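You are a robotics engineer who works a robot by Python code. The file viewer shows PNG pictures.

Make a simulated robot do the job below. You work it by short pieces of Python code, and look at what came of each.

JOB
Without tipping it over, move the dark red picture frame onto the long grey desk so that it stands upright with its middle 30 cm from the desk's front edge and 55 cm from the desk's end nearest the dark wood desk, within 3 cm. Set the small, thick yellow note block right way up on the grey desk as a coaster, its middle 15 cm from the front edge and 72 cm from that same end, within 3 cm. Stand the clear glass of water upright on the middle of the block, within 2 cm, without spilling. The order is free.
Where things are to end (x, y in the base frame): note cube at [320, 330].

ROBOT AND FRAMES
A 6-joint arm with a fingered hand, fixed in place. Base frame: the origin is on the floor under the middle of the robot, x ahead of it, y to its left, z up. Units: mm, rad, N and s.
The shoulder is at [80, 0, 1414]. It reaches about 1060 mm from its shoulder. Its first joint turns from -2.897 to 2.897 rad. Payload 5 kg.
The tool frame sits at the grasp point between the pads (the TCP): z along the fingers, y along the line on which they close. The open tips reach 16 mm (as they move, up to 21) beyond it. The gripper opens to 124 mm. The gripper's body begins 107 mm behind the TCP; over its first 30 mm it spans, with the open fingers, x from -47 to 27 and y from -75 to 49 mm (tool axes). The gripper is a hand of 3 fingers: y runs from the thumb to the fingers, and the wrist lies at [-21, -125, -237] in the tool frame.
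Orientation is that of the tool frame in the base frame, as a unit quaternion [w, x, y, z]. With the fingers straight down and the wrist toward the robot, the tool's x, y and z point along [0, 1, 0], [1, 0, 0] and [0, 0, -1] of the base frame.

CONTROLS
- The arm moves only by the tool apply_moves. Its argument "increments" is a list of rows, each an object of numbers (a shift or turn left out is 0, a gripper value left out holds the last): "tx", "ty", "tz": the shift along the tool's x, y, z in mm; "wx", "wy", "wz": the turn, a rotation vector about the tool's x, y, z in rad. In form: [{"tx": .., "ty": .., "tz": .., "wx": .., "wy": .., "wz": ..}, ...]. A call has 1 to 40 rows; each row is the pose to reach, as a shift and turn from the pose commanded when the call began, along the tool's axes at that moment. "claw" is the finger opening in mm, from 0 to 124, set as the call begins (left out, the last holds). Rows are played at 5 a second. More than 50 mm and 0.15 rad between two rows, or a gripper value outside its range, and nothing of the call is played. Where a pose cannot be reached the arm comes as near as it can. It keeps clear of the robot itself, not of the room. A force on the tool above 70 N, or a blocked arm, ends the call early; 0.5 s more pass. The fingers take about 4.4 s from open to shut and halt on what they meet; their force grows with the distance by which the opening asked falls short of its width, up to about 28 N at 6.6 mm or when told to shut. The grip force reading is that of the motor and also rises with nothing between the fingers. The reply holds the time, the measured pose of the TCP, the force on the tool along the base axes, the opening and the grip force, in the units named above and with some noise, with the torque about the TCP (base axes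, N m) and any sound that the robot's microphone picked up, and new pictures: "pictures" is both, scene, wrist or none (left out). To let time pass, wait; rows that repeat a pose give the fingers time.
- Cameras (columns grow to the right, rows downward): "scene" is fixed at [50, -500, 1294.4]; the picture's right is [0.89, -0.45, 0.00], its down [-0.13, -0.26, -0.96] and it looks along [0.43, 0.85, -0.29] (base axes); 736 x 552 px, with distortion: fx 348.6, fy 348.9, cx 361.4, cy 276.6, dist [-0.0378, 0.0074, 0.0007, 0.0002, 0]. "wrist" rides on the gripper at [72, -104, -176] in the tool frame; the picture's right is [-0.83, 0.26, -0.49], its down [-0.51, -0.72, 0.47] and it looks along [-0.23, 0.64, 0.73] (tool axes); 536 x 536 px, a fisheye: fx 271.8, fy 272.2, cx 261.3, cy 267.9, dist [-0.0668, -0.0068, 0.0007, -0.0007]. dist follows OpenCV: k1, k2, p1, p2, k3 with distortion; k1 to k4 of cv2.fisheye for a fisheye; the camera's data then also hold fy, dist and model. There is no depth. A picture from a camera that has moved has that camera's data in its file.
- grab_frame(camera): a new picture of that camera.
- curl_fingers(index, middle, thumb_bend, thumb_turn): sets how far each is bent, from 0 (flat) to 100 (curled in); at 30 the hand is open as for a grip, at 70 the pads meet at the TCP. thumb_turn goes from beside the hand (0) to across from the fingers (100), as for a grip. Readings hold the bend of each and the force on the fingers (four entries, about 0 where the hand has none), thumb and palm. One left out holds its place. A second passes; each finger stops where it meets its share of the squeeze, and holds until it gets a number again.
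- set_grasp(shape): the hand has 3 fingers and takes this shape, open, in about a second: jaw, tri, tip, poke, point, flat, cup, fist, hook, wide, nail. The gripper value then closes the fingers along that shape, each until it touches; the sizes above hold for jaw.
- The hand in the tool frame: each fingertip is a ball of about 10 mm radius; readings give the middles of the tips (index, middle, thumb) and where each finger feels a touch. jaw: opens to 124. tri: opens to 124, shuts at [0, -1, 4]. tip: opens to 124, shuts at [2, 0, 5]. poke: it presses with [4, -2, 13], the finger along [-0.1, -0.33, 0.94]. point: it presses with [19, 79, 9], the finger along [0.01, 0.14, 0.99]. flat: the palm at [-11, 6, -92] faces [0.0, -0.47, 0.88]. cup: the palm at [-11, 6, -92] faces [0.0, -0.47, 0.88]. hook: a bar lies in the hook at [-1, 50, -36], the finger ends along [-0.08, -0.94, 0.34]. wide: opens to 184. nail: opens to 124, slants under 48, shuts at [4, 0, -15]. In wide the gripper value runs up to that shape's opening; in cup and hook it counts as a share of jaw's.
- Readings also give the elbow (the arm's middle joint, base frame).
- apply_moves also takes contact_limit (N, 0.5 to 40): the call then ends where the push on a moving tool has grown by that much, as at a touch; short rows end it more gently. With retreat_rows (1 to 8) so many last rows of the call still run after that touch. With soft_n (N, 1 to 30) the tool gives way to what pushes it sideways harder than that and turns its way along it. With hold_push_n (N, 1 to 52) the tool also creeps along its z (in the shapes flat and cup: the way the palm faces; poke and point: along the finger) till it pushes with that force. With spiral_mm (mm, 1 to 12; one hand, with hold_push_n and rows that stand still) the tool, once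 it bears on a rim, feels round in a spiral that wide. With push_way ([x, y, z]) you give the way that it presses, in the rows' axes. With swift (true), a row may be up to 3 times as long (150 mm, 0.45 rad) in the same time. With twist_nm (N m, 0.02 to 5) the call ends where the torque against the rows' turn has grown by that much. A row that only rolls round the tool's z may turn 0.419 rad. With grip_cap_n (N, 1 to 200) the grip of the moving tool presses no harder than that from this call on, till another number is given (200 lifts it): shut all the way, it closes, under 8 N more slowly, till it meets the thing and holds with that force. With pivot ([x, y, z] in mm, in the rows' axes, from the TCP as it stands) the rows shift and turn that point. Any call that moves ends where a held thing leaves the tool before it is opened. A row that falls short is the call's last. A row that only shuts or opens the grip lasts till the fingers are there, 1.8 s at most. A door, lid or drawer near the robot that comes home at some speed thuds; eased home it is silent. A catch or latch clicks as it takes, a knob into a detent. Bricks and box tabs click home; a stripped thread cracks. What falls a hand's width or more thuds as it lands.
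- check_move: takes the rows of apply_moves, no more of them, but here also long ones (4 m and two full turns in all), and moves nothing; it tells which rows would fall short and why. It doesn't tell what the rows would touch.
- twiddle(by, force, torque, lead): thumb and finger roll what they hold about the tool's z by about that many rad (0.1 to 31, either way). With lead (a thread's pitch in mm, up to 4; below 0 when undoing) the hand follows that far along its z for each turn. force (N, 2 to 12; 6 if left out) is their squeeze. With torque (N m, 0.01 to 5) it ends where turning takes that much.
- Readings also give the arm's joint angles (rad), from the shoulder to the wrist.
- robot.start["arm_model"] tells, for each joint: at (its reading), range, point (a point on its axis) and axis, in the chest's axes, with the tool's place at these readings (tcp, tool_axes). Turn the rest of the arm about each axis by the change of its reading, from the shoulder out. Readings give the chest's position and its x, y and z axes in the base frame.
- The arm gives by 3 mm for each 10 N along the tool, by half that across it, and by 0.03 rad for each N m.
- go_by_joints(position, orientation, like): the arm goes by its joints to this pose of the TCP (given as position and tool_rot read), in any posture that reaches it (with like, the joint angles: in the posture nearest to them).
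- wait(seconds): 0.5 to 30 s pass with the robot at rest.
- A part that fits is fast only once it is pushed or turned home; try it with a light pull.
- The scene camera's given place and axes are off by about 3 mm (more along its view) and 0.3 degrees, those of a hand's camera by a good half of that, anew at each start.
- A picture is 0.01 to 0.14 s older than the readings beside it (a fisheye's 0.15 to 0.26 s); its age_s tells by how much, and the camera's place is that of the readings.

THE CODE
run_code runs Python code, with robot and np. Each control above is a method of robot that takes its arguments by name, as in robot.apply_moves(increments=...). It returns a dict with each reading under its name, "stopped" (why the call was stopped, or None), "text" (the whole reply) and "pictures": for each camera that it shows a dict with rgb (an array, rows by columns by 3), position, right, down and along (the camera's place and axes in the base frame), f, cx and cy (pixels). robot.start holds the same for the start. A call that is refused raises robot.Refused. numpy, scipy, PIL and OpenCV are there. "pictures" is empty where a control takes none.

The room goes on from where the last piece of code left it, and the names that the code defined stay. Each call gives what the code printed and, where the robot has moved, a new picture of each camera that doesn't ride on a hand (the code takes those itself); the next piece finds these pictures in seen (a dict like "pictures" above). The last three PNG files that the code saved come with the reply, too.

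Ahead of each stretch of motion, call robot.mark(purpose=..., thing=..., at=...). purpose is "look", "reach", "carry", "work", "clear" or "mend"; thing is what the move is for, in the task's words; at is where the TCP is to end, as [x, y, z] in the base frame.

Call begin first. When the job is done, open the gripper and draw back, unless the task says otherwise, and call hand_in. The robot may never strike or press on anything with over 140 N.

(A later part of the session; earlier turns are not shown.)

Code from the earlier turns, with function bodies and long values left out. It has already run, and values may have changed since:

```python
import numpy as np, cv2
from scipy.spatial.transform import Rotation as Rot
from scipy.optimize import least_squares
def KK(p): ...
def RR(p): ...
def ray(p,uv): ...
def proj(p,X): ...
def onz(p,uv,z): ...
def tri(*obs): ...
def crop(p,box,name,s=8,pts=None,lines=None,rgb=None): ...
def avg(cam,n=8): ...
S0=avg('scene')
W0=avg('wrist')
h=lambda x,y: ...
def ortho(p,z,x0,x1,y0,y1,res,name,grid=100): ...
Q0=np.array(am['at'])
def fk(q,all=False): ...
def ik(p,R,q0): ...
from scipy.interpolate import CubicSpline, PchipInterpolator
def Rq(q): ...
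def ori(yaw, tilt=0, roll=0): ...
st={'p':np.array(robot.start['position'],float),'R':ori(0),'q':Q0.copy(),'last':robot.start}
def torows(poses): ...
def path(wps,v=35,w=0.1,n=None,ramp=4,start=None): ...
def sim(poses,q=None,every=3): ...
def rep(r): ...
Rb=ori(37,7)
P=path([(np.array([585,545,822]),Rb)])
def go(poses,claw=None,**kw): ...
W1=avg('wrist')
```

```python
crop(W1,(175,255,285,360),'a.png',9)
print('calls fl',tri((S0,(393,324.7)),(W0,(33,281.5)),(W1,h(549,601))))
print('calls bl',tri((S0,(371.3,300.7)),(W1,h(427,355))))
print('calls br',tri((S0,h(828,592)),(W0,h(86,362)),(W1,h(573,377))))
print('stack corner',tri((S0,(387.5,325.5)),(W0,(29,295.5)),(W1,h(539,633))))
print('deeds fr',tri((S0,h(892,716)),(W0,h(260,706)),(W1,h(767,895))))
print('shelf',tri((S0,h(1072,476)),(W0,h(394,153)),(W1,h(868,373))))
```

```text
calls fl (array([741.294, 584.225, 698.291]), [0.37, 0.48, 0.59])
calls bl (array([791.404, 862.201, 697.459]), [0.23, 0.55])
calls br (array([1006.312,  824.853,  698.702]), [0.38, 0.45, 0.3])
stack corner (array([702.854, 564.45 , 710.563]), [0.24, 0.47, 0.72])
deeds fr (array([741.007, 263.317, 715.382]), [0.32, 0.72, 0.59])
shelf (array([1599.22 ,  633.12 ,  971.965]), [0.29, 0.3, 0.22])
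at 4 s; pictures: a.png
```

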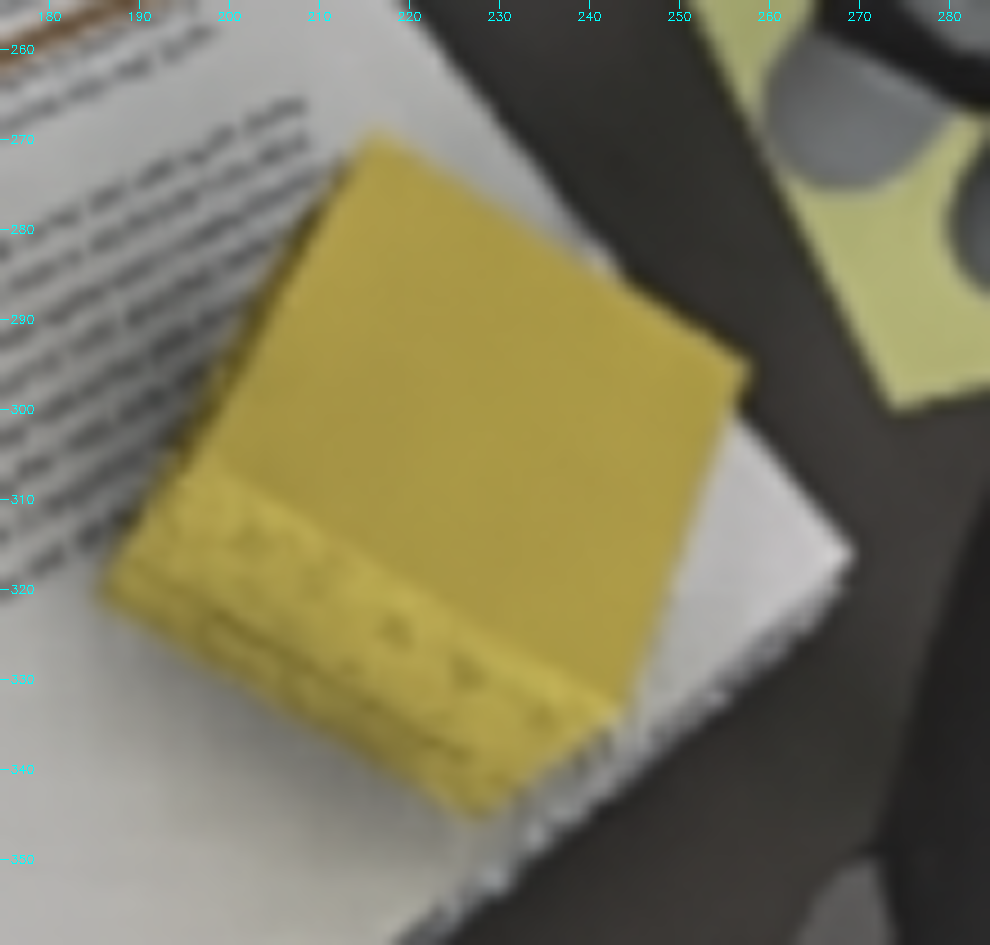

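```python
def boxpt(x,a,b,c):
    cx,cy,yaw,L,Wd,z0,z1=x;u=np.array([np.cos(yaw),np.sin(yaw)]);v=np.array([-u[1],u[0]])
    return np.r_[np.array([cx,cy])+a*L/2*u+b*Wd/2*v,z1 if c else z0]
obs=[(W1,(1,1,1),(216.3,268.7)),(W1,(1,-1,1),(258.3,295)),(W1,(-1,-1,1),(243.7,333)),(W1,(-1,1,1),(197,305.5)),(W1,(-1,1,0),(185,320.5)),(W1,(-1,-1,0),(228,346.5)),
(S0,(-1,-1,1),(369.6,321)),(S0,(1,-1,1),(376.5,315)),(S0,(1,1,1),(363.5,312.5)),(S0,(-1,1,1),(355.5,318.5)),(S0,(-1,-1,0),(369.3,331.2)),(W0,(1,-1,1),(12.3,294.7)),(W0,(-1,-1,1),(11.5,323))]
r_=least_squares(lambda x:np.concatenate([proj(p,boxpt(x,*k))[0]-uv for p,k,uv in obs]),[620,588,.64,60,60,710,755])
print(r_.x,np.degrees(r_.x[2]),r_.fun);BL=r_.x
```

```text
[624.843 595.595   0.592  60.49   59.085 712.002 751.784] 33.92450346633241 [ 0.546 -0.182 -0.371 -0.067  0.047  1.093 -0.621 -0.023  0.004  0.4   -0.037 -0.102 -0.126  0.018  0.29   0.359 -0.021 -0.064  0.311 -0.634  0.101 -0.507
 -0.021  0.561 -0.581 -2.441]
at 4 s; pictures: none, as the robot has not moved
```

```python
for tilt in [7,8,9,10,11,13]:
    R=ori(34.5,tilt);p=np.array([624.3,594.5,735])-6*R[:,2]+2*R[:,0]
    q,e=ik(p,R,[-.8,.7,0,.6,0,-.3,0]);print(tilt,p,q,e)
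    print(robot.check_move(increments=torows(path([(p,R)])))['text'])
print(fk(st['q'])[0],st['last']['position'])
```

```text
7 [622.565 595.734 740.955] [-0.853  0.868  0.     0.202 -0.515 -0.355  0.67 ] 6.488173191196817
would fall short: row 6, 7 (row 6: the arm is stretched; short by 5.0 mm and 0.0 rad; no clear posture reaches the last pose from here)
fingertips at the last pose, as now bent (base frame): [[667.0, 636.0, 744.0], [682.0, 617.0, 745.0], [573.0, 562.0, 732.0]]
8 [622.479 595.675 740.942] [-0.855  0.863  0.     0.202 -0.555 -0.34   0.71 ] 5.01329390745275
would fall short: row 6, 7 (row 6: the arm is stretched; short by 3.0 mm and 0.0 rad; no clear posture reaches the last pose from here)
fingertips at the last pose, as now bent (base frame): [[667.0, 636.0, 746.0], [681.0, 617.0, 746.0], [573.0, 562.0, 731.0]]
9 [622.394 595.617 740.926] [-0.856  0.858  0.     0.202 -0.6   -0.324  0.754] 3.6225761515101267
would fall short: row 7 (row 7: the arm is stretched; short by 4.0 mm and 0.0 rad; no clear posture reaches the last pose from here)
fingertips at the last pose, as now bent (base frame): [[667.0, 636.0, 747.0], [681.0, 617.0, 747.0], [574.0, 562.0, 730.0]]
10 [622.309 595.558 740.909] [-0.858  0.853  0.     0.202 -0.65  -0.31   0.803] 2.319037428443959
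would fall short: row 7 (row 7: the arm is stretched; short by 3.0 mm and 0.0 rad; no clear posture reaches the last pose from here)
fingertips at the last pose, as now bent (base frame): [[667.0, 636.0, 748.0], [681.0, 616.0, 748.0], [574.0, 562.0, 729.0]]
11 [622.224 595.5   740.89 ] [-0.859  0.848  0.     0.202 -0.705 -0.296  0.857] 1.1056670921121494
every row is in reach
fingertips at the last pose, as now bent (base frame): [[667.0, 636.0, 749.0], [681.0, 616.0, 749.0], [574.0, 562.0, 728.0]]
13 [622.055 595.384 740.846] [-0.862  0.787  0.     0.306 -0.706 -0.309  0.852] 3.6023089633402634e-13
every row is in reach
fingertips at the last pose, as now bent (base frame): [[666.0, 635.0, 750.0], [681.0, 616.0, 751.0], [574.0, 562.0, 725.0]]
[584.006 546.016 822.161] [584.4, 547.0, 823.0]
at 4 s; pictures: scene
```

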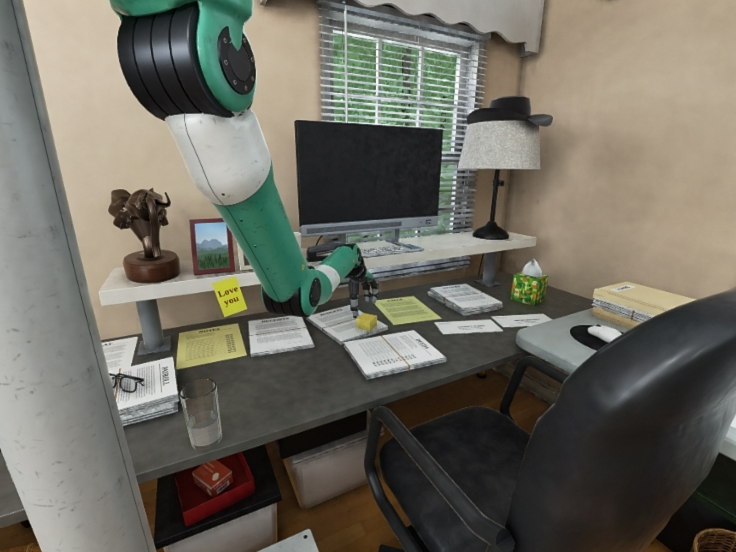

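```python
Rb=ori(35,12);pb=np.array([624.3,594.5,734])-6*Rb[:,2]+1*Rb[:,0]-np.array([2,2.5,0])
P=path([(pb+[-8,-10,38],ori(35.3,11)),(pb,Rb)],v=18,ramp=3)
sim(P,every=1);print(robot.check_move(increments=torows(P))['text'])
robot.mark(purpose='reach',thing='yellow note block',at=pb.tolist())
r=go(P)
W2=avg('wrist',4)
E=[[(1,1,1),(1,-1,1),(-1,-1,1),(-1,1,1),(1,1,1)],[(-1,1,1),(-1,1,0),(-1,-1,0),(-1,-1,1)]]
crop(W2,(130,190,400,460),'a.png',4,lines=[proj(W2,[boxpt(BL,*k) for k in e]) for e in E])
def tips(r): return np.array(r['position'])+np.array(r['fingertips'])@Rq(r['tool_rot']).T
print(tips(r))
```

```text
0 [586. 547. 821.] err 0.0 [-0.83  0.46  0.    1.16 -0.17 -0.87  0.25] elbow [ 228.  163. 1060.] wrist [ 476.  437. 1041.]
1 [591. 553. 816.] err 0.0 [-0.84  0.48  0.    1.12 -0.19 -0.83  0.27] elbow [ 232.  169. 1064.] wrist [ 478.  443. 1034.]
2 [599. 563. 806.] err 0.0 [-0.84  0.51  0.    1.03 -0.22 -0.76  0.31] elbow [ 238.  177. 1071.] wrist [ 481.  452. 1021.]
3 [606. 573. 795.] err 0.0 [-0.85  0.55  0.    0.93 -0.26 -0.69  0.36] elbow [ 245.  187. 1080.] wrist [ 485.  460. 1007.]
4 [611. 581. 781.] err 0.0 [-0.85  0.59  0.    0.82 -0.31 -0.61  0.41] elbow [ 253.  198. 1090.] wrist [487. 466. 991.]
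5 [616. 586. 767.] err 0.0 [-0.85  0.63  0.    0.69 -0.37 -0.52  0.48] elbow [ 262.  209. 1102.] wrist [490. 471. 975.]
6 [619. 590. 752.] err 0.0 [-0.86  0.69  0.    0.54 -0.45 -0.43  0.58] elbow [ 273.  222. 1119.] wrist [491. 475. 959.]
7 [620. 592. 742.] err 0.0 [-0.86  0.75  0.    0.4  -0.55 -0.36  0.69] elbow [ 283.  234. 1135.] wrist [492. 476. 948.]
8 [621. 592. 740.] err 0.0 [-0.86  0.77  0.    0.36 -0.59 -0.34  0.73] elbow [ 287.  238. 1141.] wrist [492. 476. 946.]
every row is in reach
fingertips at the last pose, as now bent (base frame): [[665.0, 632.0, 749.0], [679.0, 613.0, 749.0], [573.0, 558.0, 726.0]]
pos err [ 0.395  0.996 -0.569] rot err [-0.004  0.    -0.   ]
{'stopped': None, 'time': 6.4, 'position': [621.1, 593.1, 739.3], 'tool_rot': [0.049, 0.459, 0.882, 0.091], 'wrist_force': [0.1, -0.8, 0.3], 'torque': [-0.01, 0.01, 0.01], 'finger_gap': 98.4, 'gripper_force': 0.0, 'finger forces': [0.0, 0.0, 0.1, 0.0, 0.5, 0.0], 'fingertips': [[7.9, 58.5, 4.8], [-16.2, 60.3, 4.3], [-0.1, -61.6, 3.0]], 'joint angles': [-0.859, 0.766, 0.0, 0.356, -0.592, -0.339, 0.726], 'elbow': [286.0, 238.0, 1143.3]}
['bend: [38.0, 38.0, 39.0, 99.0]', 'touch: [-, -, [5.7, -69.6, 13.2]]', "joints allow a turn about the tool's z of: [0.0, 0.0]"]
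[[664.263 632.99  746.61 ]
 [679.443 614.201 747.54 ]
 [572.306 558.76  723.696]]
at 6 s; pictures: scene, a.png
```

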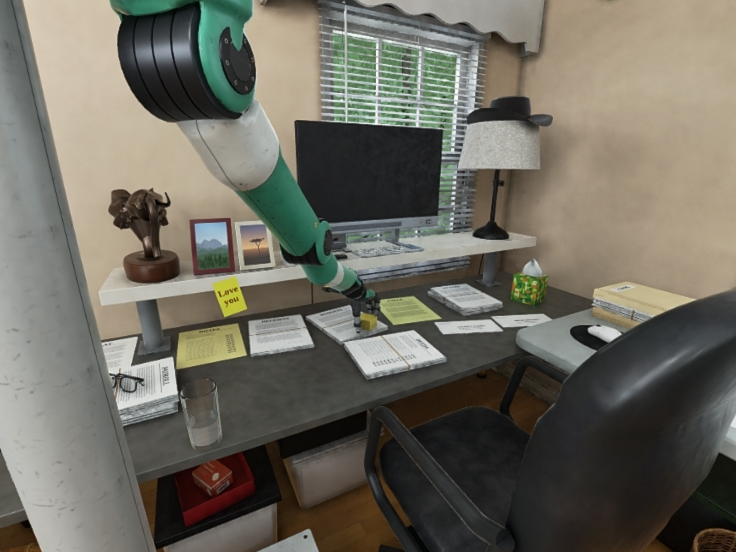

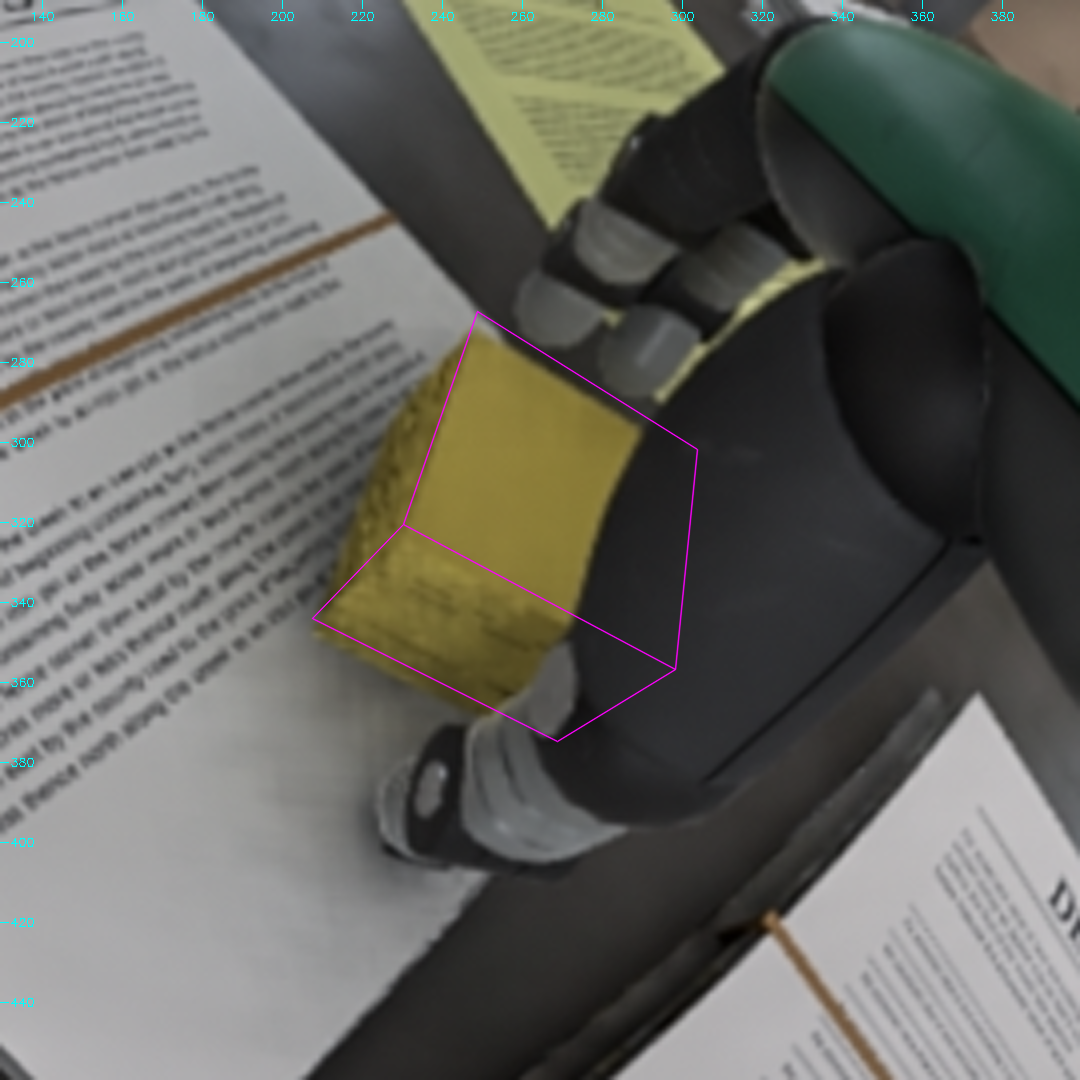

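```python
pb2=pb+[0,0,1.5]
r=go([(pb2,Rb)],claw=0,grip_cap_n=12)
print(tips(r))
W3=avg('wrist',4)
crop(W3,(130,190,400,460),'a.png',4,lines=[proj(W3,[boxpt(BL,*k) for k in e]) for e in E])
```

```text
pos err [-1.105 -0.004  0.231] rot err [-0.004  0.    -0.   ]
{'stopped': None, 'time': 7.0, 'position': [619.6, 592.1, 741.6], 'tool_rot': [0.049, 0.459, 0.882, 0.091], 'wrist_force': [0.4, -1.1, 0.6], 'torque': [-0.01, -0.01, -0.05], 'finger_gap': 84.4, 'gripper_force': 0.0, 'finger forces': [0.0, 0.0, 0.0, 0.1, 0.0, 0.0], 'fingertips': [[8.1, 52.7, 4.5], [-15.1, 53.6, 4.8], [-0.2, -53.5, 2.9]], 'joint angles': [-0.859, 0.754, 0.0, 0.386, -0.565, -0.356, 0.696], 'elbow': [283.6, 235.0, 1138.1]}
['bend: [42.0, 42.0, 43.0, 99.0]', "joints allow a turn about the tool's z of: [0.0, 0.0]"]
[[657.95  628.861 748.011]
 [672.028 610.396 747.969]
 [577.337 562.217 727.76 ]]
at 8 s; pictures: scene, a.png
```

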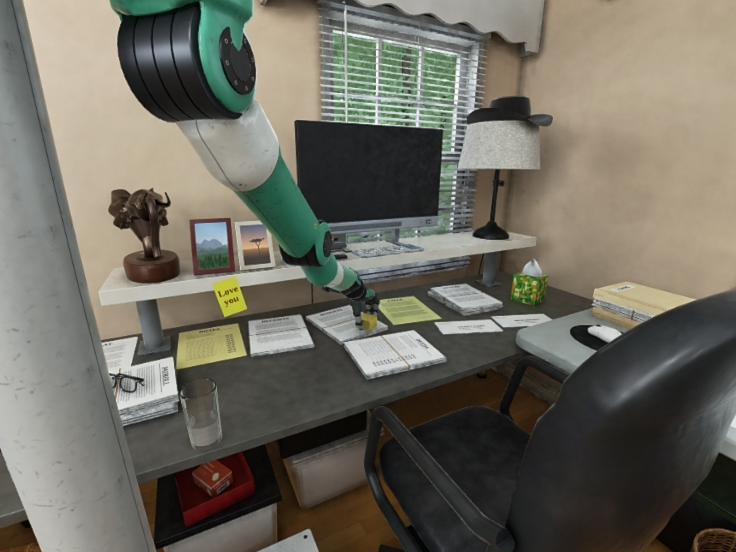

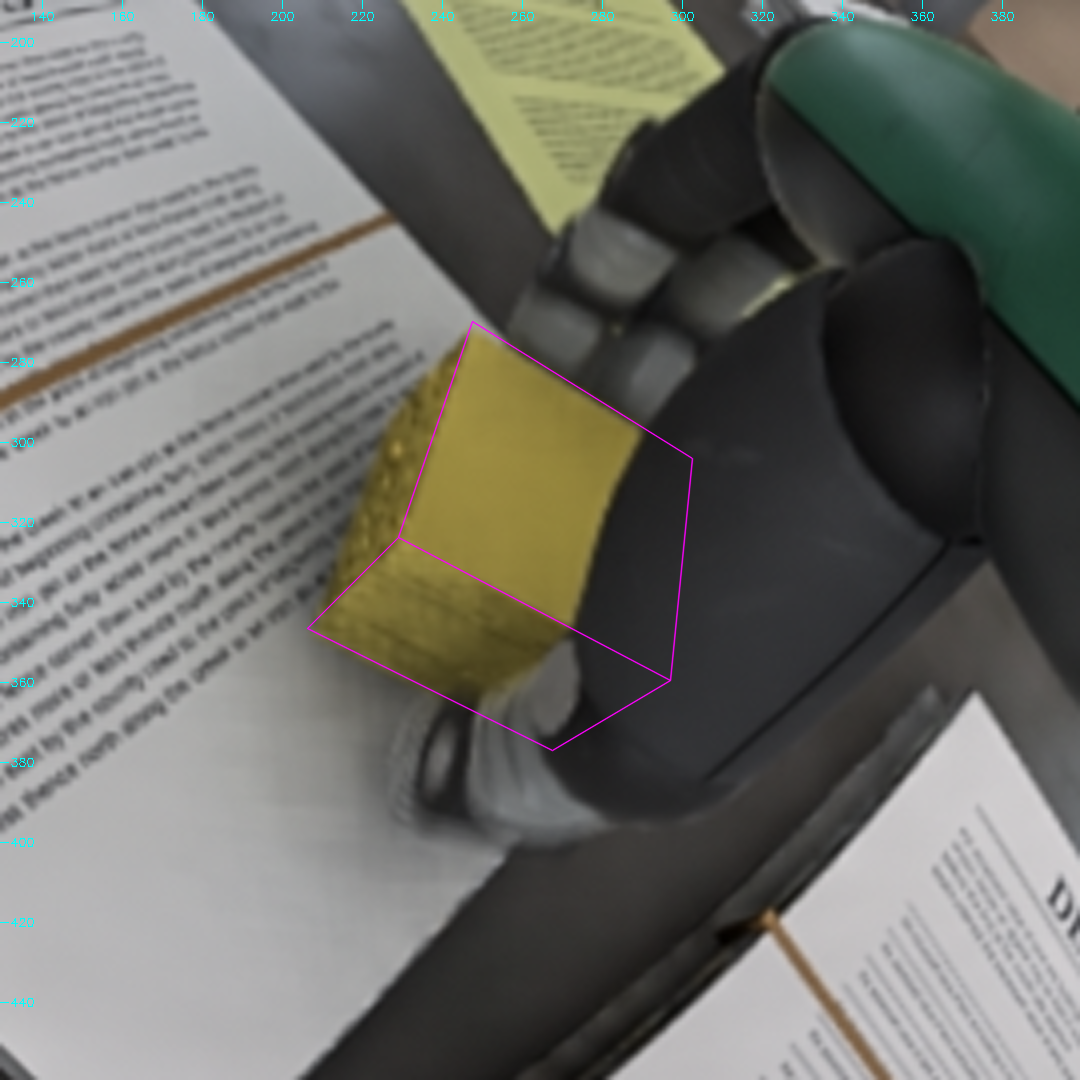

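```python
r=robot.wait(seconds=0.5);rep(r);print(tips(r));rg=r
W3=avg('wrist',4)
crop(W3,(130,190,400,460),'a.png',4,lines=[proj(W3,[boxpt(BL,*k) for k in e]) for e in E])
```

```text
{'stopped': None, 'time': 8.4, 'position': [619.4, 591.9, 741.5], 'tool_rot': [0.049, 0.459, 0.882, 0.091], 'wrist_force': [0.4, -0.1, 1.9], 'torque': [-0.04, 0.06, 0.04], 'finger_gap': 56.5, 'gripper_force': 12.1, 'finger forces': [5.7, 2.8, 0.0, 0.1, 9.3, 0.0], 'fingertips': [[7.9, 38.5, 4.8], [-14.3, 38.7, 5.0], [0.4, -39.4, 4.7]], 'joint angles': [-0.859, 0.754, 0.0, 0.386, -0.564, -0.356, 0.696], 'elbow': [283.6, 235.0, 1138.1]}
['mean force: [0.28, -0.32, 0.1]', 'bend: [52.0, 52.0, 52.0, 100.0]', 'touch: [[8.0, 31.0, 2.8], [-14.7, 30.2, 2.7], [-0.3, -30.7, 5.4]]']
[[646.537 620.554 744.697]
 [659.463 602.504 744.607]
 [588.398 570.638 728.797]]
at 8 s; pictures: scene, a.png
```

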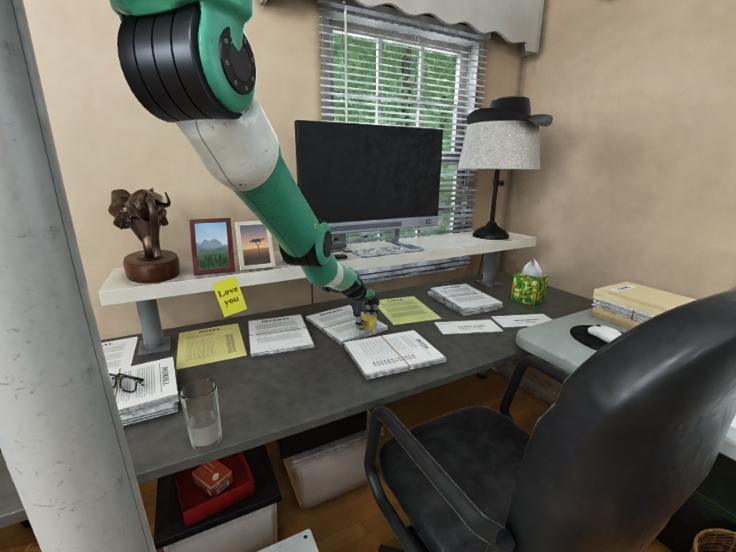

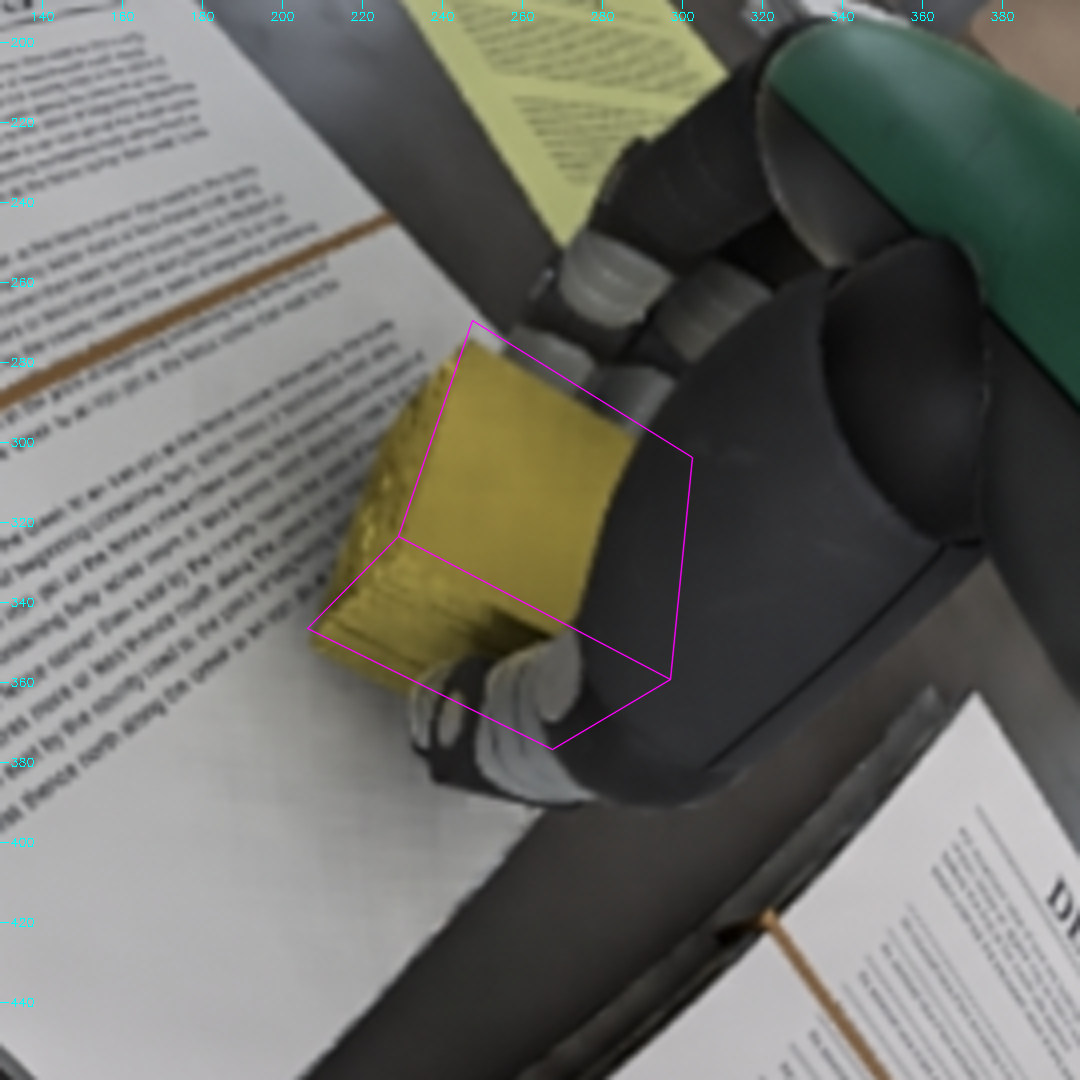

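```python
Rp=ori(90,12)
P=path([(pb2+[-10,-10,38],ori(36,12)),(np.array([470,465,815]),ori(62,12)),(np.array([320,340,765]),Rp)],v=30,w=0.09)
sim(P);t=robot.check_move(increments=torows(P))['text'];print(t)
if t.startswith('every'):
    robot.mark(purpose='carry',thing='yellow note block',at=[320,340,729])
    r=go(P)
    W4=avg('wrist');S4=avg('scene')
    crop(W4,(0,0,536,536),'a.png',2,lines=[proj(W4,[[-400,y,699] for y in range(500,951,50)])])
    crop(S4,(270,310,380,420),'b.png',8)
```

```text
0 [620. 592. 744.] err 0.0 [-0.86  0.73  0.    0.43 -0.53 -0.37  0.66] elbow [ 281.  232. 1132.] wrist [492. 476. 950.]
3 [597. 570. 790.] err 0.0 [-0.85  0.5   0.    0.98 -0.23 -0.65  0.31] elbow [ 235.  175. 1068.] wrist [475. 447. 996.]
6 [534. 518. 809.] err 0.0 [-0.8   0.27  0.    1.39  0.07 -0.8  -0.09] elbow [ 183.  106. 1024.] wrist [ 439.  373. 1015.]
9 [469. 464. 815.] err 0.0 [-0.75  0.09  0.    1.63  0.32 -0.92 -0.42] elbow [ 136.   52. 1004.] wrist [ 408.  303. 1021.]
12 [405. 411. 805.] err 0.0 [-0.68 -0.06  0.    1.78  0.53 -1.03 -0.73] elbow [ 91.   8. 997.] wrist [ 379.  240. 1012.]
15 [345. 361. 780.] err 0.0 [-0.6  -0.19  0.    1.83  0.7  -1.13 -1.02] elbow [ 48. -23. 998.] wrist [352. 188. 986.]
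18 [320. 340. 765.] err 0.0 [-0.57 -0.23  0.    1.83  0.76 -1.17 -1.15] elbow [  31.  -32. 1000.] wrist [341. 168. 971.]
every row is in reach
fingertips at the last pose, as now bent (base frame): [[312.0, 378.0, 769.0], [335.0, 378.0, 769.0], [320.0, 303.0, 754.0]]
pos err [45.7 34.4 25.9] rot err [ 0.003 -0.001 -0.145]
{'stopped': 'stopped in row 16: the held thing left the tool; the commanded pose is now the measured one', 'time': 11.8, 'position': [365.7, 374.4, 790.9], 'tool_rot': [0.008, 0.072, 0.992, 0.106], 'wrist_force': [-0.7, -0.4, -0.1], 'torque': [-0.02, -0.01, -0.03], 'finger_gap': 36.8, 'gripper_force': 0.0, 'finger forces': [0.1, 0.0, 0.0, 0.1, 0.0, 0.0], 'fingertips': [[7.6, 26.1, 3.9], [-15.0, 28.1, 5.4], [0.0, -26.7, 3.0]], 'joint angles': [-0.621, -0.154, 0.0, 1.831, 0.658, -1.1, -0.932], 'elbow': [60.8, -13.5, 999.3]}
['bend: [60.0, 58.0, 58.0, 100.0]', "joints allow a turn about the tool's z of: [2.618, -1.745]", 'stopped in row 16: the held thing left the tool; the commanded pose is now the measured one']
at 13 s; pictures: scene, a.png, b.png
```

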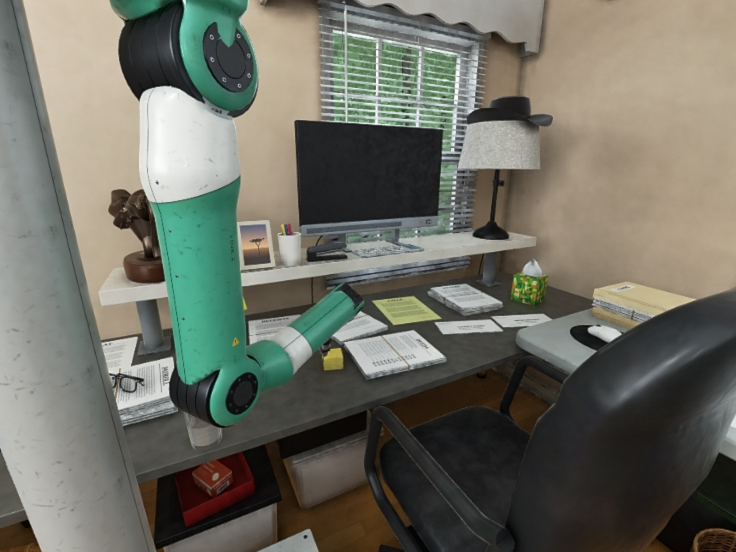

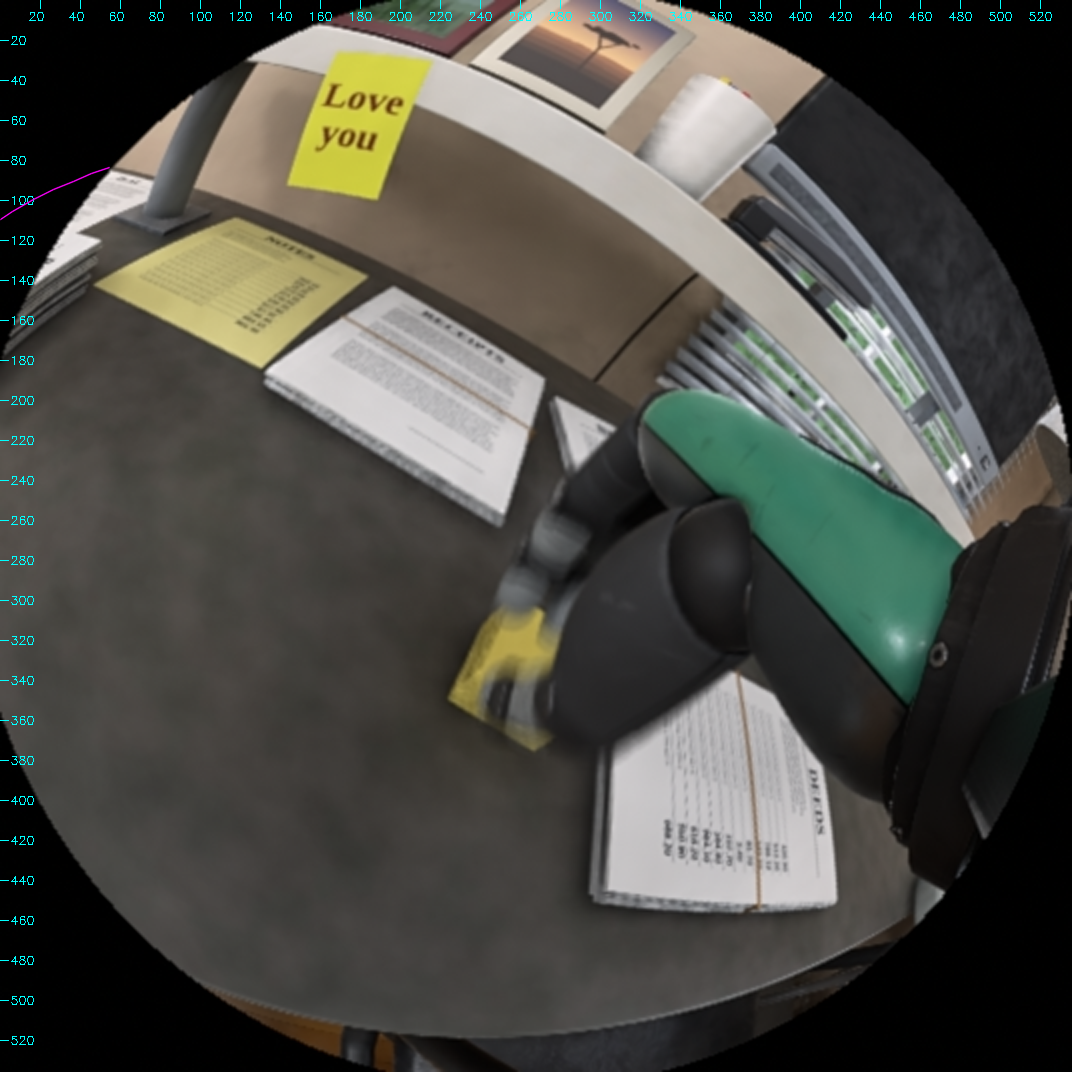

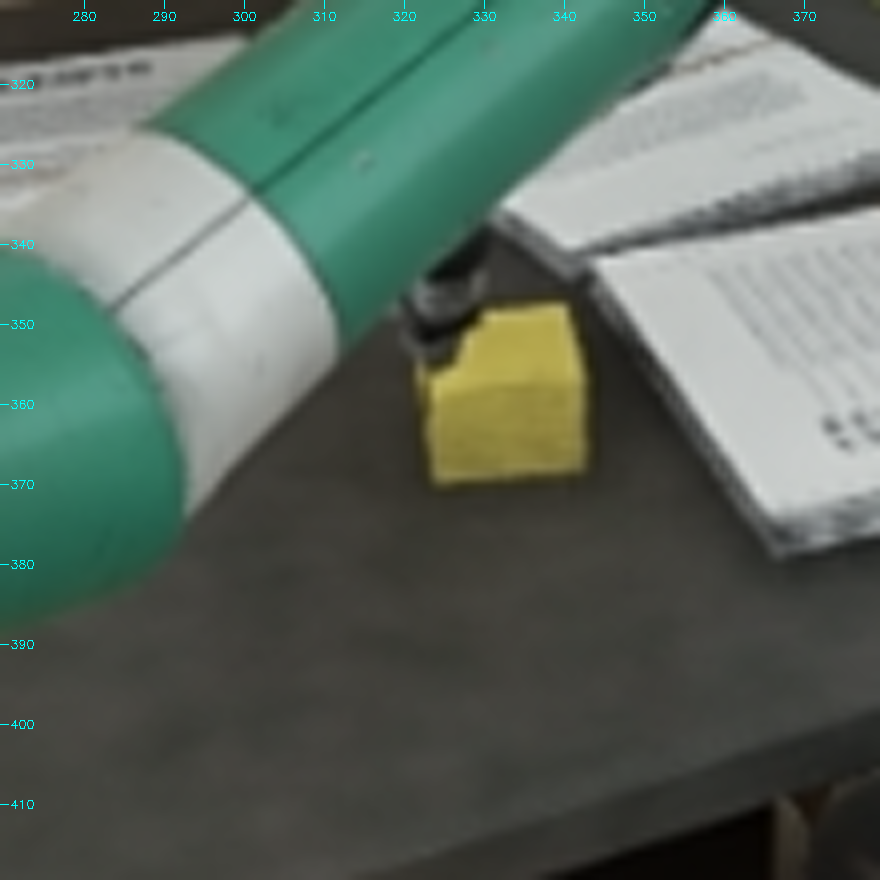

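```python
st['R']=Rq(st['last']['tool_rot'])
def go(poses,claw=None,**kw):
    rows=torows(poses)
    if claw is not None: kw['claw']=claw
    r=robot.apply_moves(increments=rows,**kw)
    st['p'],st['R']=np.array(poses[-1][0],float),poses[-1][1]
    print('pos err',np.array(r['position'])-st['p'],'rot err',Rot.from_matrix(Rq(r['tool_rot'])@st['R'].T).as_rotvec())
    if r['stopped']: st['p']=np.array(r['position'],float);st['R']=Rq(r['tool_rot'])
    st['q']=np.array(r['joint angles']);st['last']=r;rep(r);return r
def grip(claw,**kw):
    r=robot.apply_moves(increments=[{'tx':0}],claw=claw,**kw);st['last']=r;rep(r);return r
W4=avg('wrist');S4=avg('scene')
obs=[(S4,(-1,1,0),(323.3,370.5)),(S4,(-1,-1,0),(343,368.5)),(S4,(-1,-1,1),(343,356.5)),(S4,(-1,1,1),(323,358.3)),(S4,(1,-1,1),(340.3,347.3)),(W4,(-1,1,0),h(447,699)),(W4,(-1,-1,0),h(535,752))]
f=lambda x:np.r_[x[:3],60,60,x[3],x[3]+40]
r_=least_squares(lambda x:np.concatenate([proj(p,boxpt(f(x),*k))[0]-uv for p,k,uv in obs]),[390,400,1.3,699])
print(r_.x,np.degrees(r_.x[2]),r_.fun);BL=f(r_.x)
crop(W4,(200,280,310,390),'a.png',9,pts=proj(W4,[boxpt(BL,a,b,c) for a in(-1,1) for b in (-1,1) for c in (0,1)]))
for uv in [(230,990),(340,1025),(480,1037),(650,1022),(800,975),(900,922)]: print(onz(W4,h(*uv),699))
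print('notes fr',tri((S0,h(494,711)),(W4,h(262,368))))
print('frame br',tri((S0,(234.7,271)),(W4,h(457,57))))
print('white frame br',tri((S0,(275,266)),(W4,h(605,131))),tri((S0,(268.5,219.3)),(W4,h(692,37))))
```

```text
[409.173 417.295   1.295 699.911] 74.18537605707876 [ 0.514 -0.537 -0.028 -0.509 -0.241  0.186  0.376  0.272 -0.13   0.104 -0.054 -0.057 -0.209  0.084]
[288.101 205.24  699.   ]
[337.222 201.726 699.   ]
[405.003 202.344 699.   ]
[516.162 200.374 699.   ]
[695.982 199.288 699.   ]
[977.228 199.489 699.   ]
notes fr (array([172.764, 601.002, 698.263]), [0.3, 0.64])
frame br (array([173.656, 658.971, 980.156]), [1.08, 2.41])
white frame br (array([301.518, 648.787, 980.846]), [0.0, 0.01]) (array([ 306.13 ,  721.093, 1129.651]), [0.19, 0.38])
at 13 s; pictures: a.png
```

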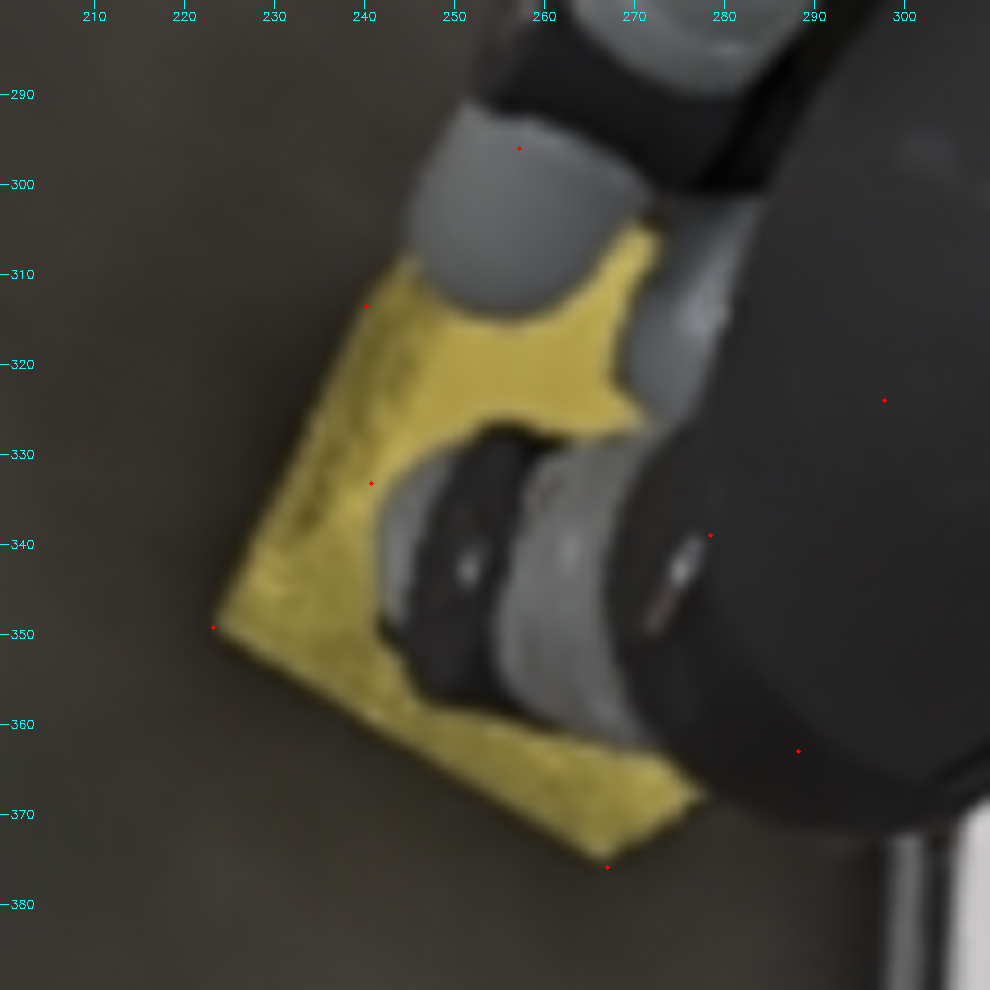

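```python
Rb=ori(74.2,0);pb=np.array([409.2,417.3,723])+2*Rb[:,0]
P=path([(pb+[0,0,45],Rb)],n=14)
sim(P,every=7)
robot.mark(purpose='mend',thing='yellow note block',at=pb.tolist())
r=go(P,claw=88)
W5=avg('wrist',4);W5=avg('wrist',4)
crop(W5,(130,190,400,460),'a.png',4,pts=proj(W5,[boxpt(BL,a,b,c) for a in(-1,1) for b in (-1,1) for c in (0,1)]))
```

```text
0 [366. 375. 791.] err 0.0 [-0.62 -0.15  0.    1.83  0.66 -1.1  -0.93] elbow [ 61. -14. 997.] wrist [362. 202. 997.]
7 [390. 400. 777.] err 0.0 [-0.7  -0.04  0.    1.73  0.47 -1.12 -0.72] elbow [ 98.  15. 997.] wrist [ 380.  254. 1003.]
13 [407. 418. 768.] err 0.0 [-0.75  0.05  0.    1.64  0.35 -1.14 -0.6 ] elbow [ 123.   40. 1001.] wrist [ 394.  292. 1006.]
pos err [-1.676  2.155 -0.1  ] rot err [ 0.001 -0.004  0.001]
{'stopped': None, 'time': 15.9, 'position': [405.6, 420.0, 767.9], 'tool_rot': [0.002, 0.137, 0.991, 0.001], 'wrist_force': [-0.2, 0.3, -0.3], 'torque': [0.01, 0.0, 0.01], 'finger_gap': 88.9, 'gripper_force': 0.0, 'finger forces': [0.0, 0.0, 0.0, 0.0, 0.0, 0.0], 'fingertips': [[7.9, 52.6, 5.9], [-14.8, 53.7, 4.7], [-0.4, -55.2, 4.1]], 'joint angles': [-0.754, 0.044, 0.0, 1.648, 0.347, -1.138, -0.599], 'elbow': [121.4, 38.5, 999.1]}
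['bend: [42.0, 42.0, 42.0, 99.0]', "joints allow a turn about the tool's z of: [3.316, -2.618]"]
at 16 s; pictures: scene, a.png
```

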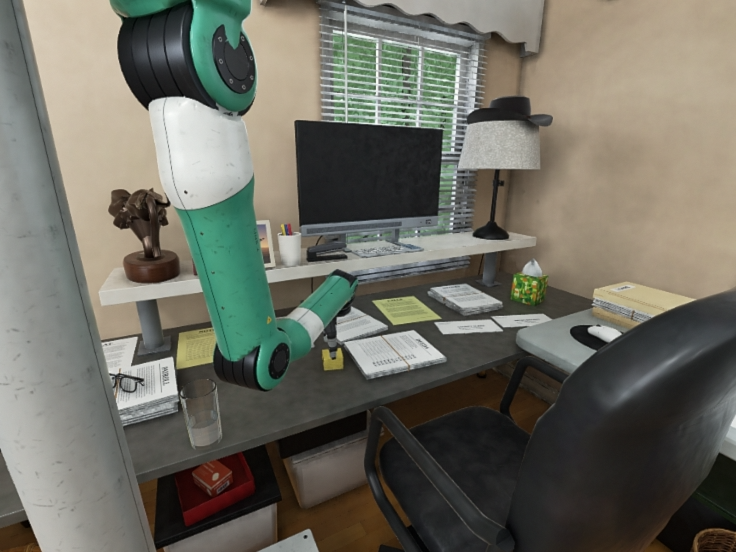

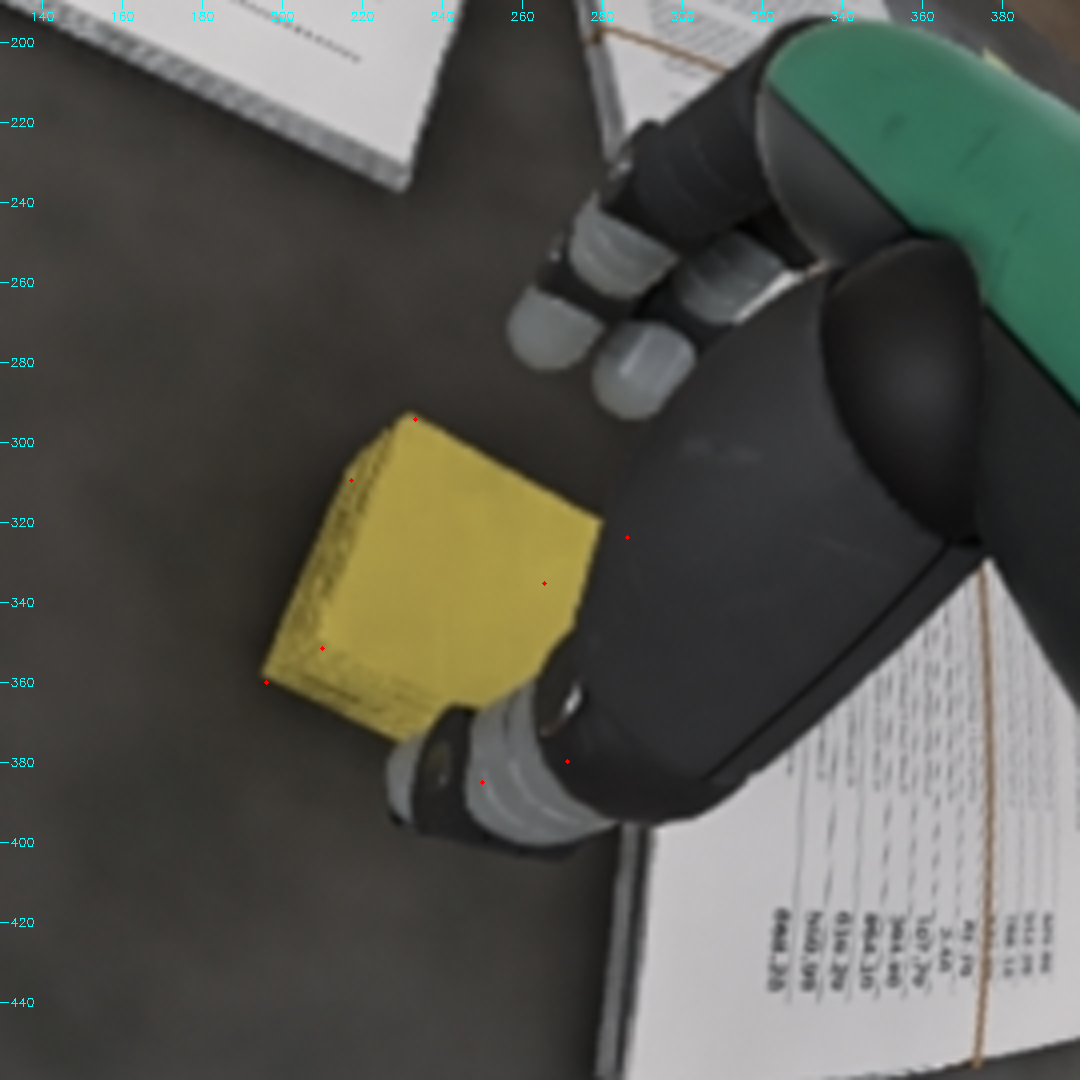

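```python
r=go(path([(pb,Rb)],v=14,ramp=2))
r=grip(0,grip_cap_n=18);print(tips(r));rg=r
W6=avg('wrist',4)
crop(W6,(130,190,400,460),'a.png',4,pts=proj(W6,[boxpt(BL,a,b,c) for a in(-1,1) for b in (-1,1) for c in (0,1)]))
```

```text
pos err [-0.676 -0.145  0.9  ] rot err [ 0.     0.    -0.001]
{'stopped': None, 'time': 17.3, 'position': [406.6, 417.7, 723.9], 'tool_rot': [0.0, 0.138, 0.99, 0.0], 'wrist_force': [0.4, -0.6, -0.2], 'torque': [-0.02, -0.04, 0.01], 'finger_gap': 88.9, 'gripper_force': 0.1, 'finger forces': [0.1, 0.0, 0.0, 0.0, 0.0, 0.0], 'fingertips': [[7.9, 52.6, 5.9], [-14.8, 53.7, 4.7], [-0.4, -55.2, 4.1]], 'joint angles': [-0.75, 0.047, 0.0, 1.522, 0.374, -1.026, -0.649], 'elbow': [123.2, 38.7, 1002.7]}
['bend: [42.0, 42.0, 42.0, 99.0]', "joints allow a turn about the tool's z of: [3.142, -2.094]"]
{'stopped': None, 'time': 19.6, 'position': [407.7, 417.8, 722.4], 'tool_rot': [0.001, 0.139, 0.99, 0.001], 'wrist_force': [-0.9, -0.8, 0.7], 'torque': [0.03, 0.02, 0.0], 'finger_gap': 52.5, 'gripper_force': 17.9, 'finger forces': [10.9, 6.4, 0.1, 0.1, 17.3, 0.0], 'fingertips': [[7.9, 33.7, 5.2], [-15.7, 34.4, 5.2], [0.1, -39.9, 4.2]], 'joint angles': [-0.75, 0.047, 0.0, 1.518, 0.374, -1.025, -0.651], 'elbow': [123.2, 38.7, 1002.7]}
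['mean force: [0.07, 0.06, -0.02]', 'bend: [54.0, 54.0, 52.0, 100.0]', 'touch: [[7.4, 26.7, 5.0], [-14.9, 27.4, 5.2], [-0.4, -32.6, 4.7]]', "joints allow a turn about the tool's z of: [3.142, -2.094]"]
[[409.397 452.381 717.263]
 [432.278 446.555 717.304]
 [396.626 379.477 718.11 ]]
at 20 s; pictures: scene, a.png
```

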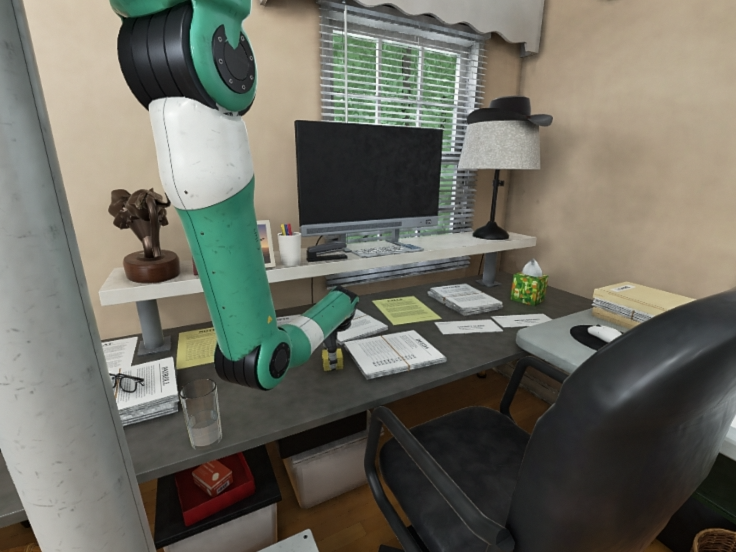

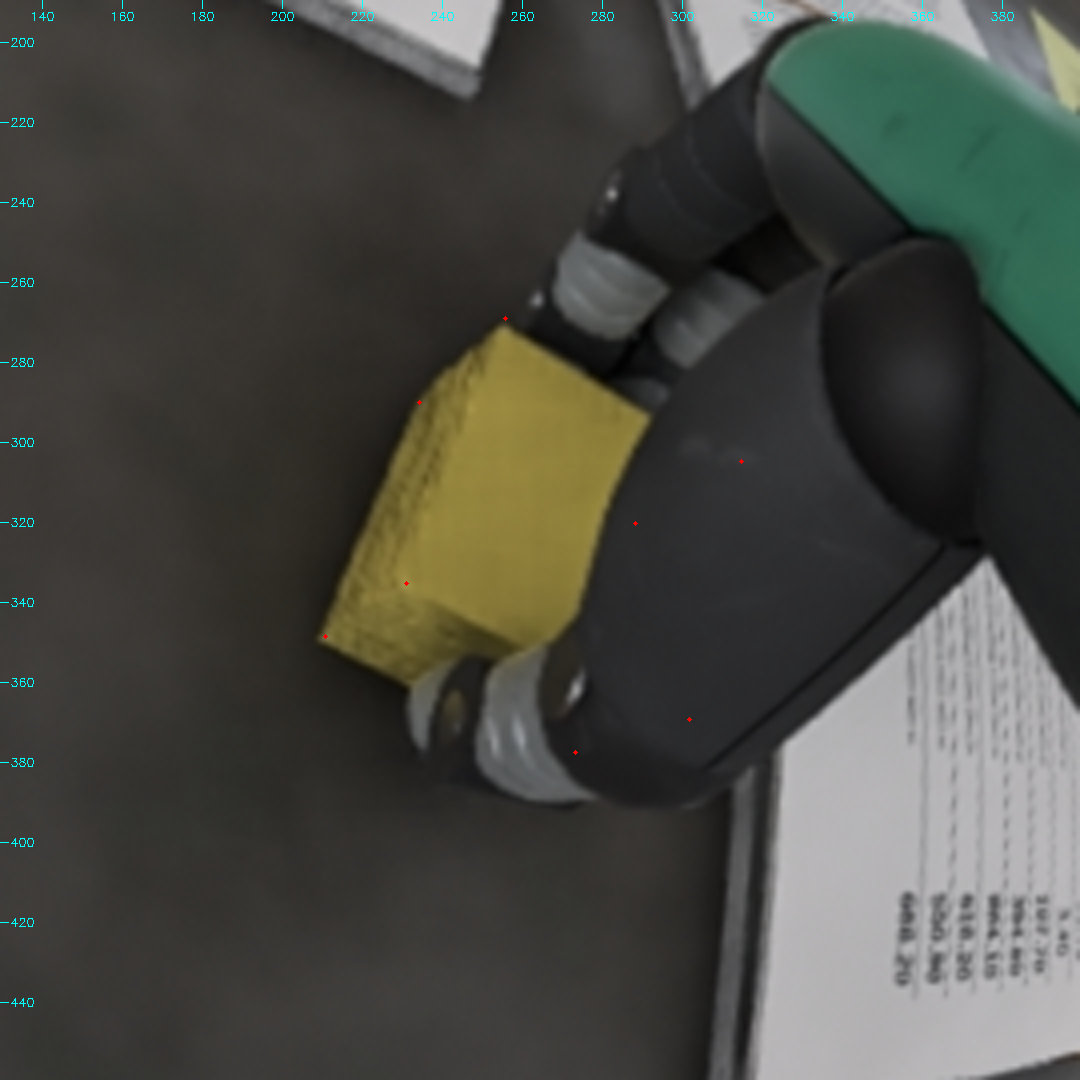

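```python
Rp=ori(90,0);pp=np.array([318,345,722.5])
P=path([(pb+[-6,-5,18],ori(75,0)),((pb+pp)/2+[0,0,28],ori(82,0)),(pp+[0,0,9],Rp)],v=15,w=0.06,ramp=3)
sim(P,every=5)
robot.mark(purpose='carry',thing='yellow note block',at=pp.tolist())
r=go(P)
W7=avg('wrist')
crop(W7,(0,0,536,536),'a.png',2)
crop(W7,(0,20,140,160),'b.png',7,pts=proj(W7,[[-400,y,699] for y in range(500,951,50)]))
```

```text
0 [407. 418. 725.] err 0.0 [-0.75  0.05  0.    1.52  0.37 -1.03 -0.65] elbow [ 124.   41. 1001.] wrist [394. 292. 962.]
5 [366. 384. 751.] err 0.0 [-0.73 -0.05  0.    1.71  0.43 -1.16 -0.76] elbow [ 93.  11. 997.] wrist [369. 258. 988.]
10 [319. 346. 732.] err 0.0 [-0.7  -0.16  0.    1.76  0.51 -1.2  -0.95] elbow [ 59. -18. 997.] wrist [340. 221. 970.]
11 [318. 345. 732.] err 0.0 [-0.7  -0.16  0.    1.76  0.52 -1.2  -0.96] elbow [ 58. -19. 997.] wrist [339. 220. 969.]
pos err [-1.2  0.7 -1.2] rot err [ 0.004  0.    -0.   ]
{'stopped': None, 'time': 22.3, 'position': [316.8, 345.7, 730.3], 'tool_rot': [0.0, 0.0, 1.0, 0.002], 'wrist_force': [0.1, -0.2, -0.8], 'torque': [0.04, 0.02, 0.01], 'finger_gap': 51.9, 'gripper_force': 18.1, 'finger forces': [11.3, 6.5, 0.0, 0.1, 17.8, 0.0], 'fingertips': [[7.9, 33.7, 5.2], [-15.7, 34.4, 5.2], [-0.9, -41.4, 4.3]], 'joint angles': [-0.703, -0.166, 0.0, 1.765, 0.522, -1.192, -0.962], 'elbow': [57.2, -16.8, 998.6]}
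['bend: [54.0, 54.0, 54.0, 100.0]', 'touch: [[7.7, 26.6, 4.9], [-15.5, 27.6, 4.9], [0.4, -33.1, 4.4]]', "joints allow a turn about the tool's z of: [2.618, -1.571]"]
at 22 s; pictures: scene, a.png, b.png
```

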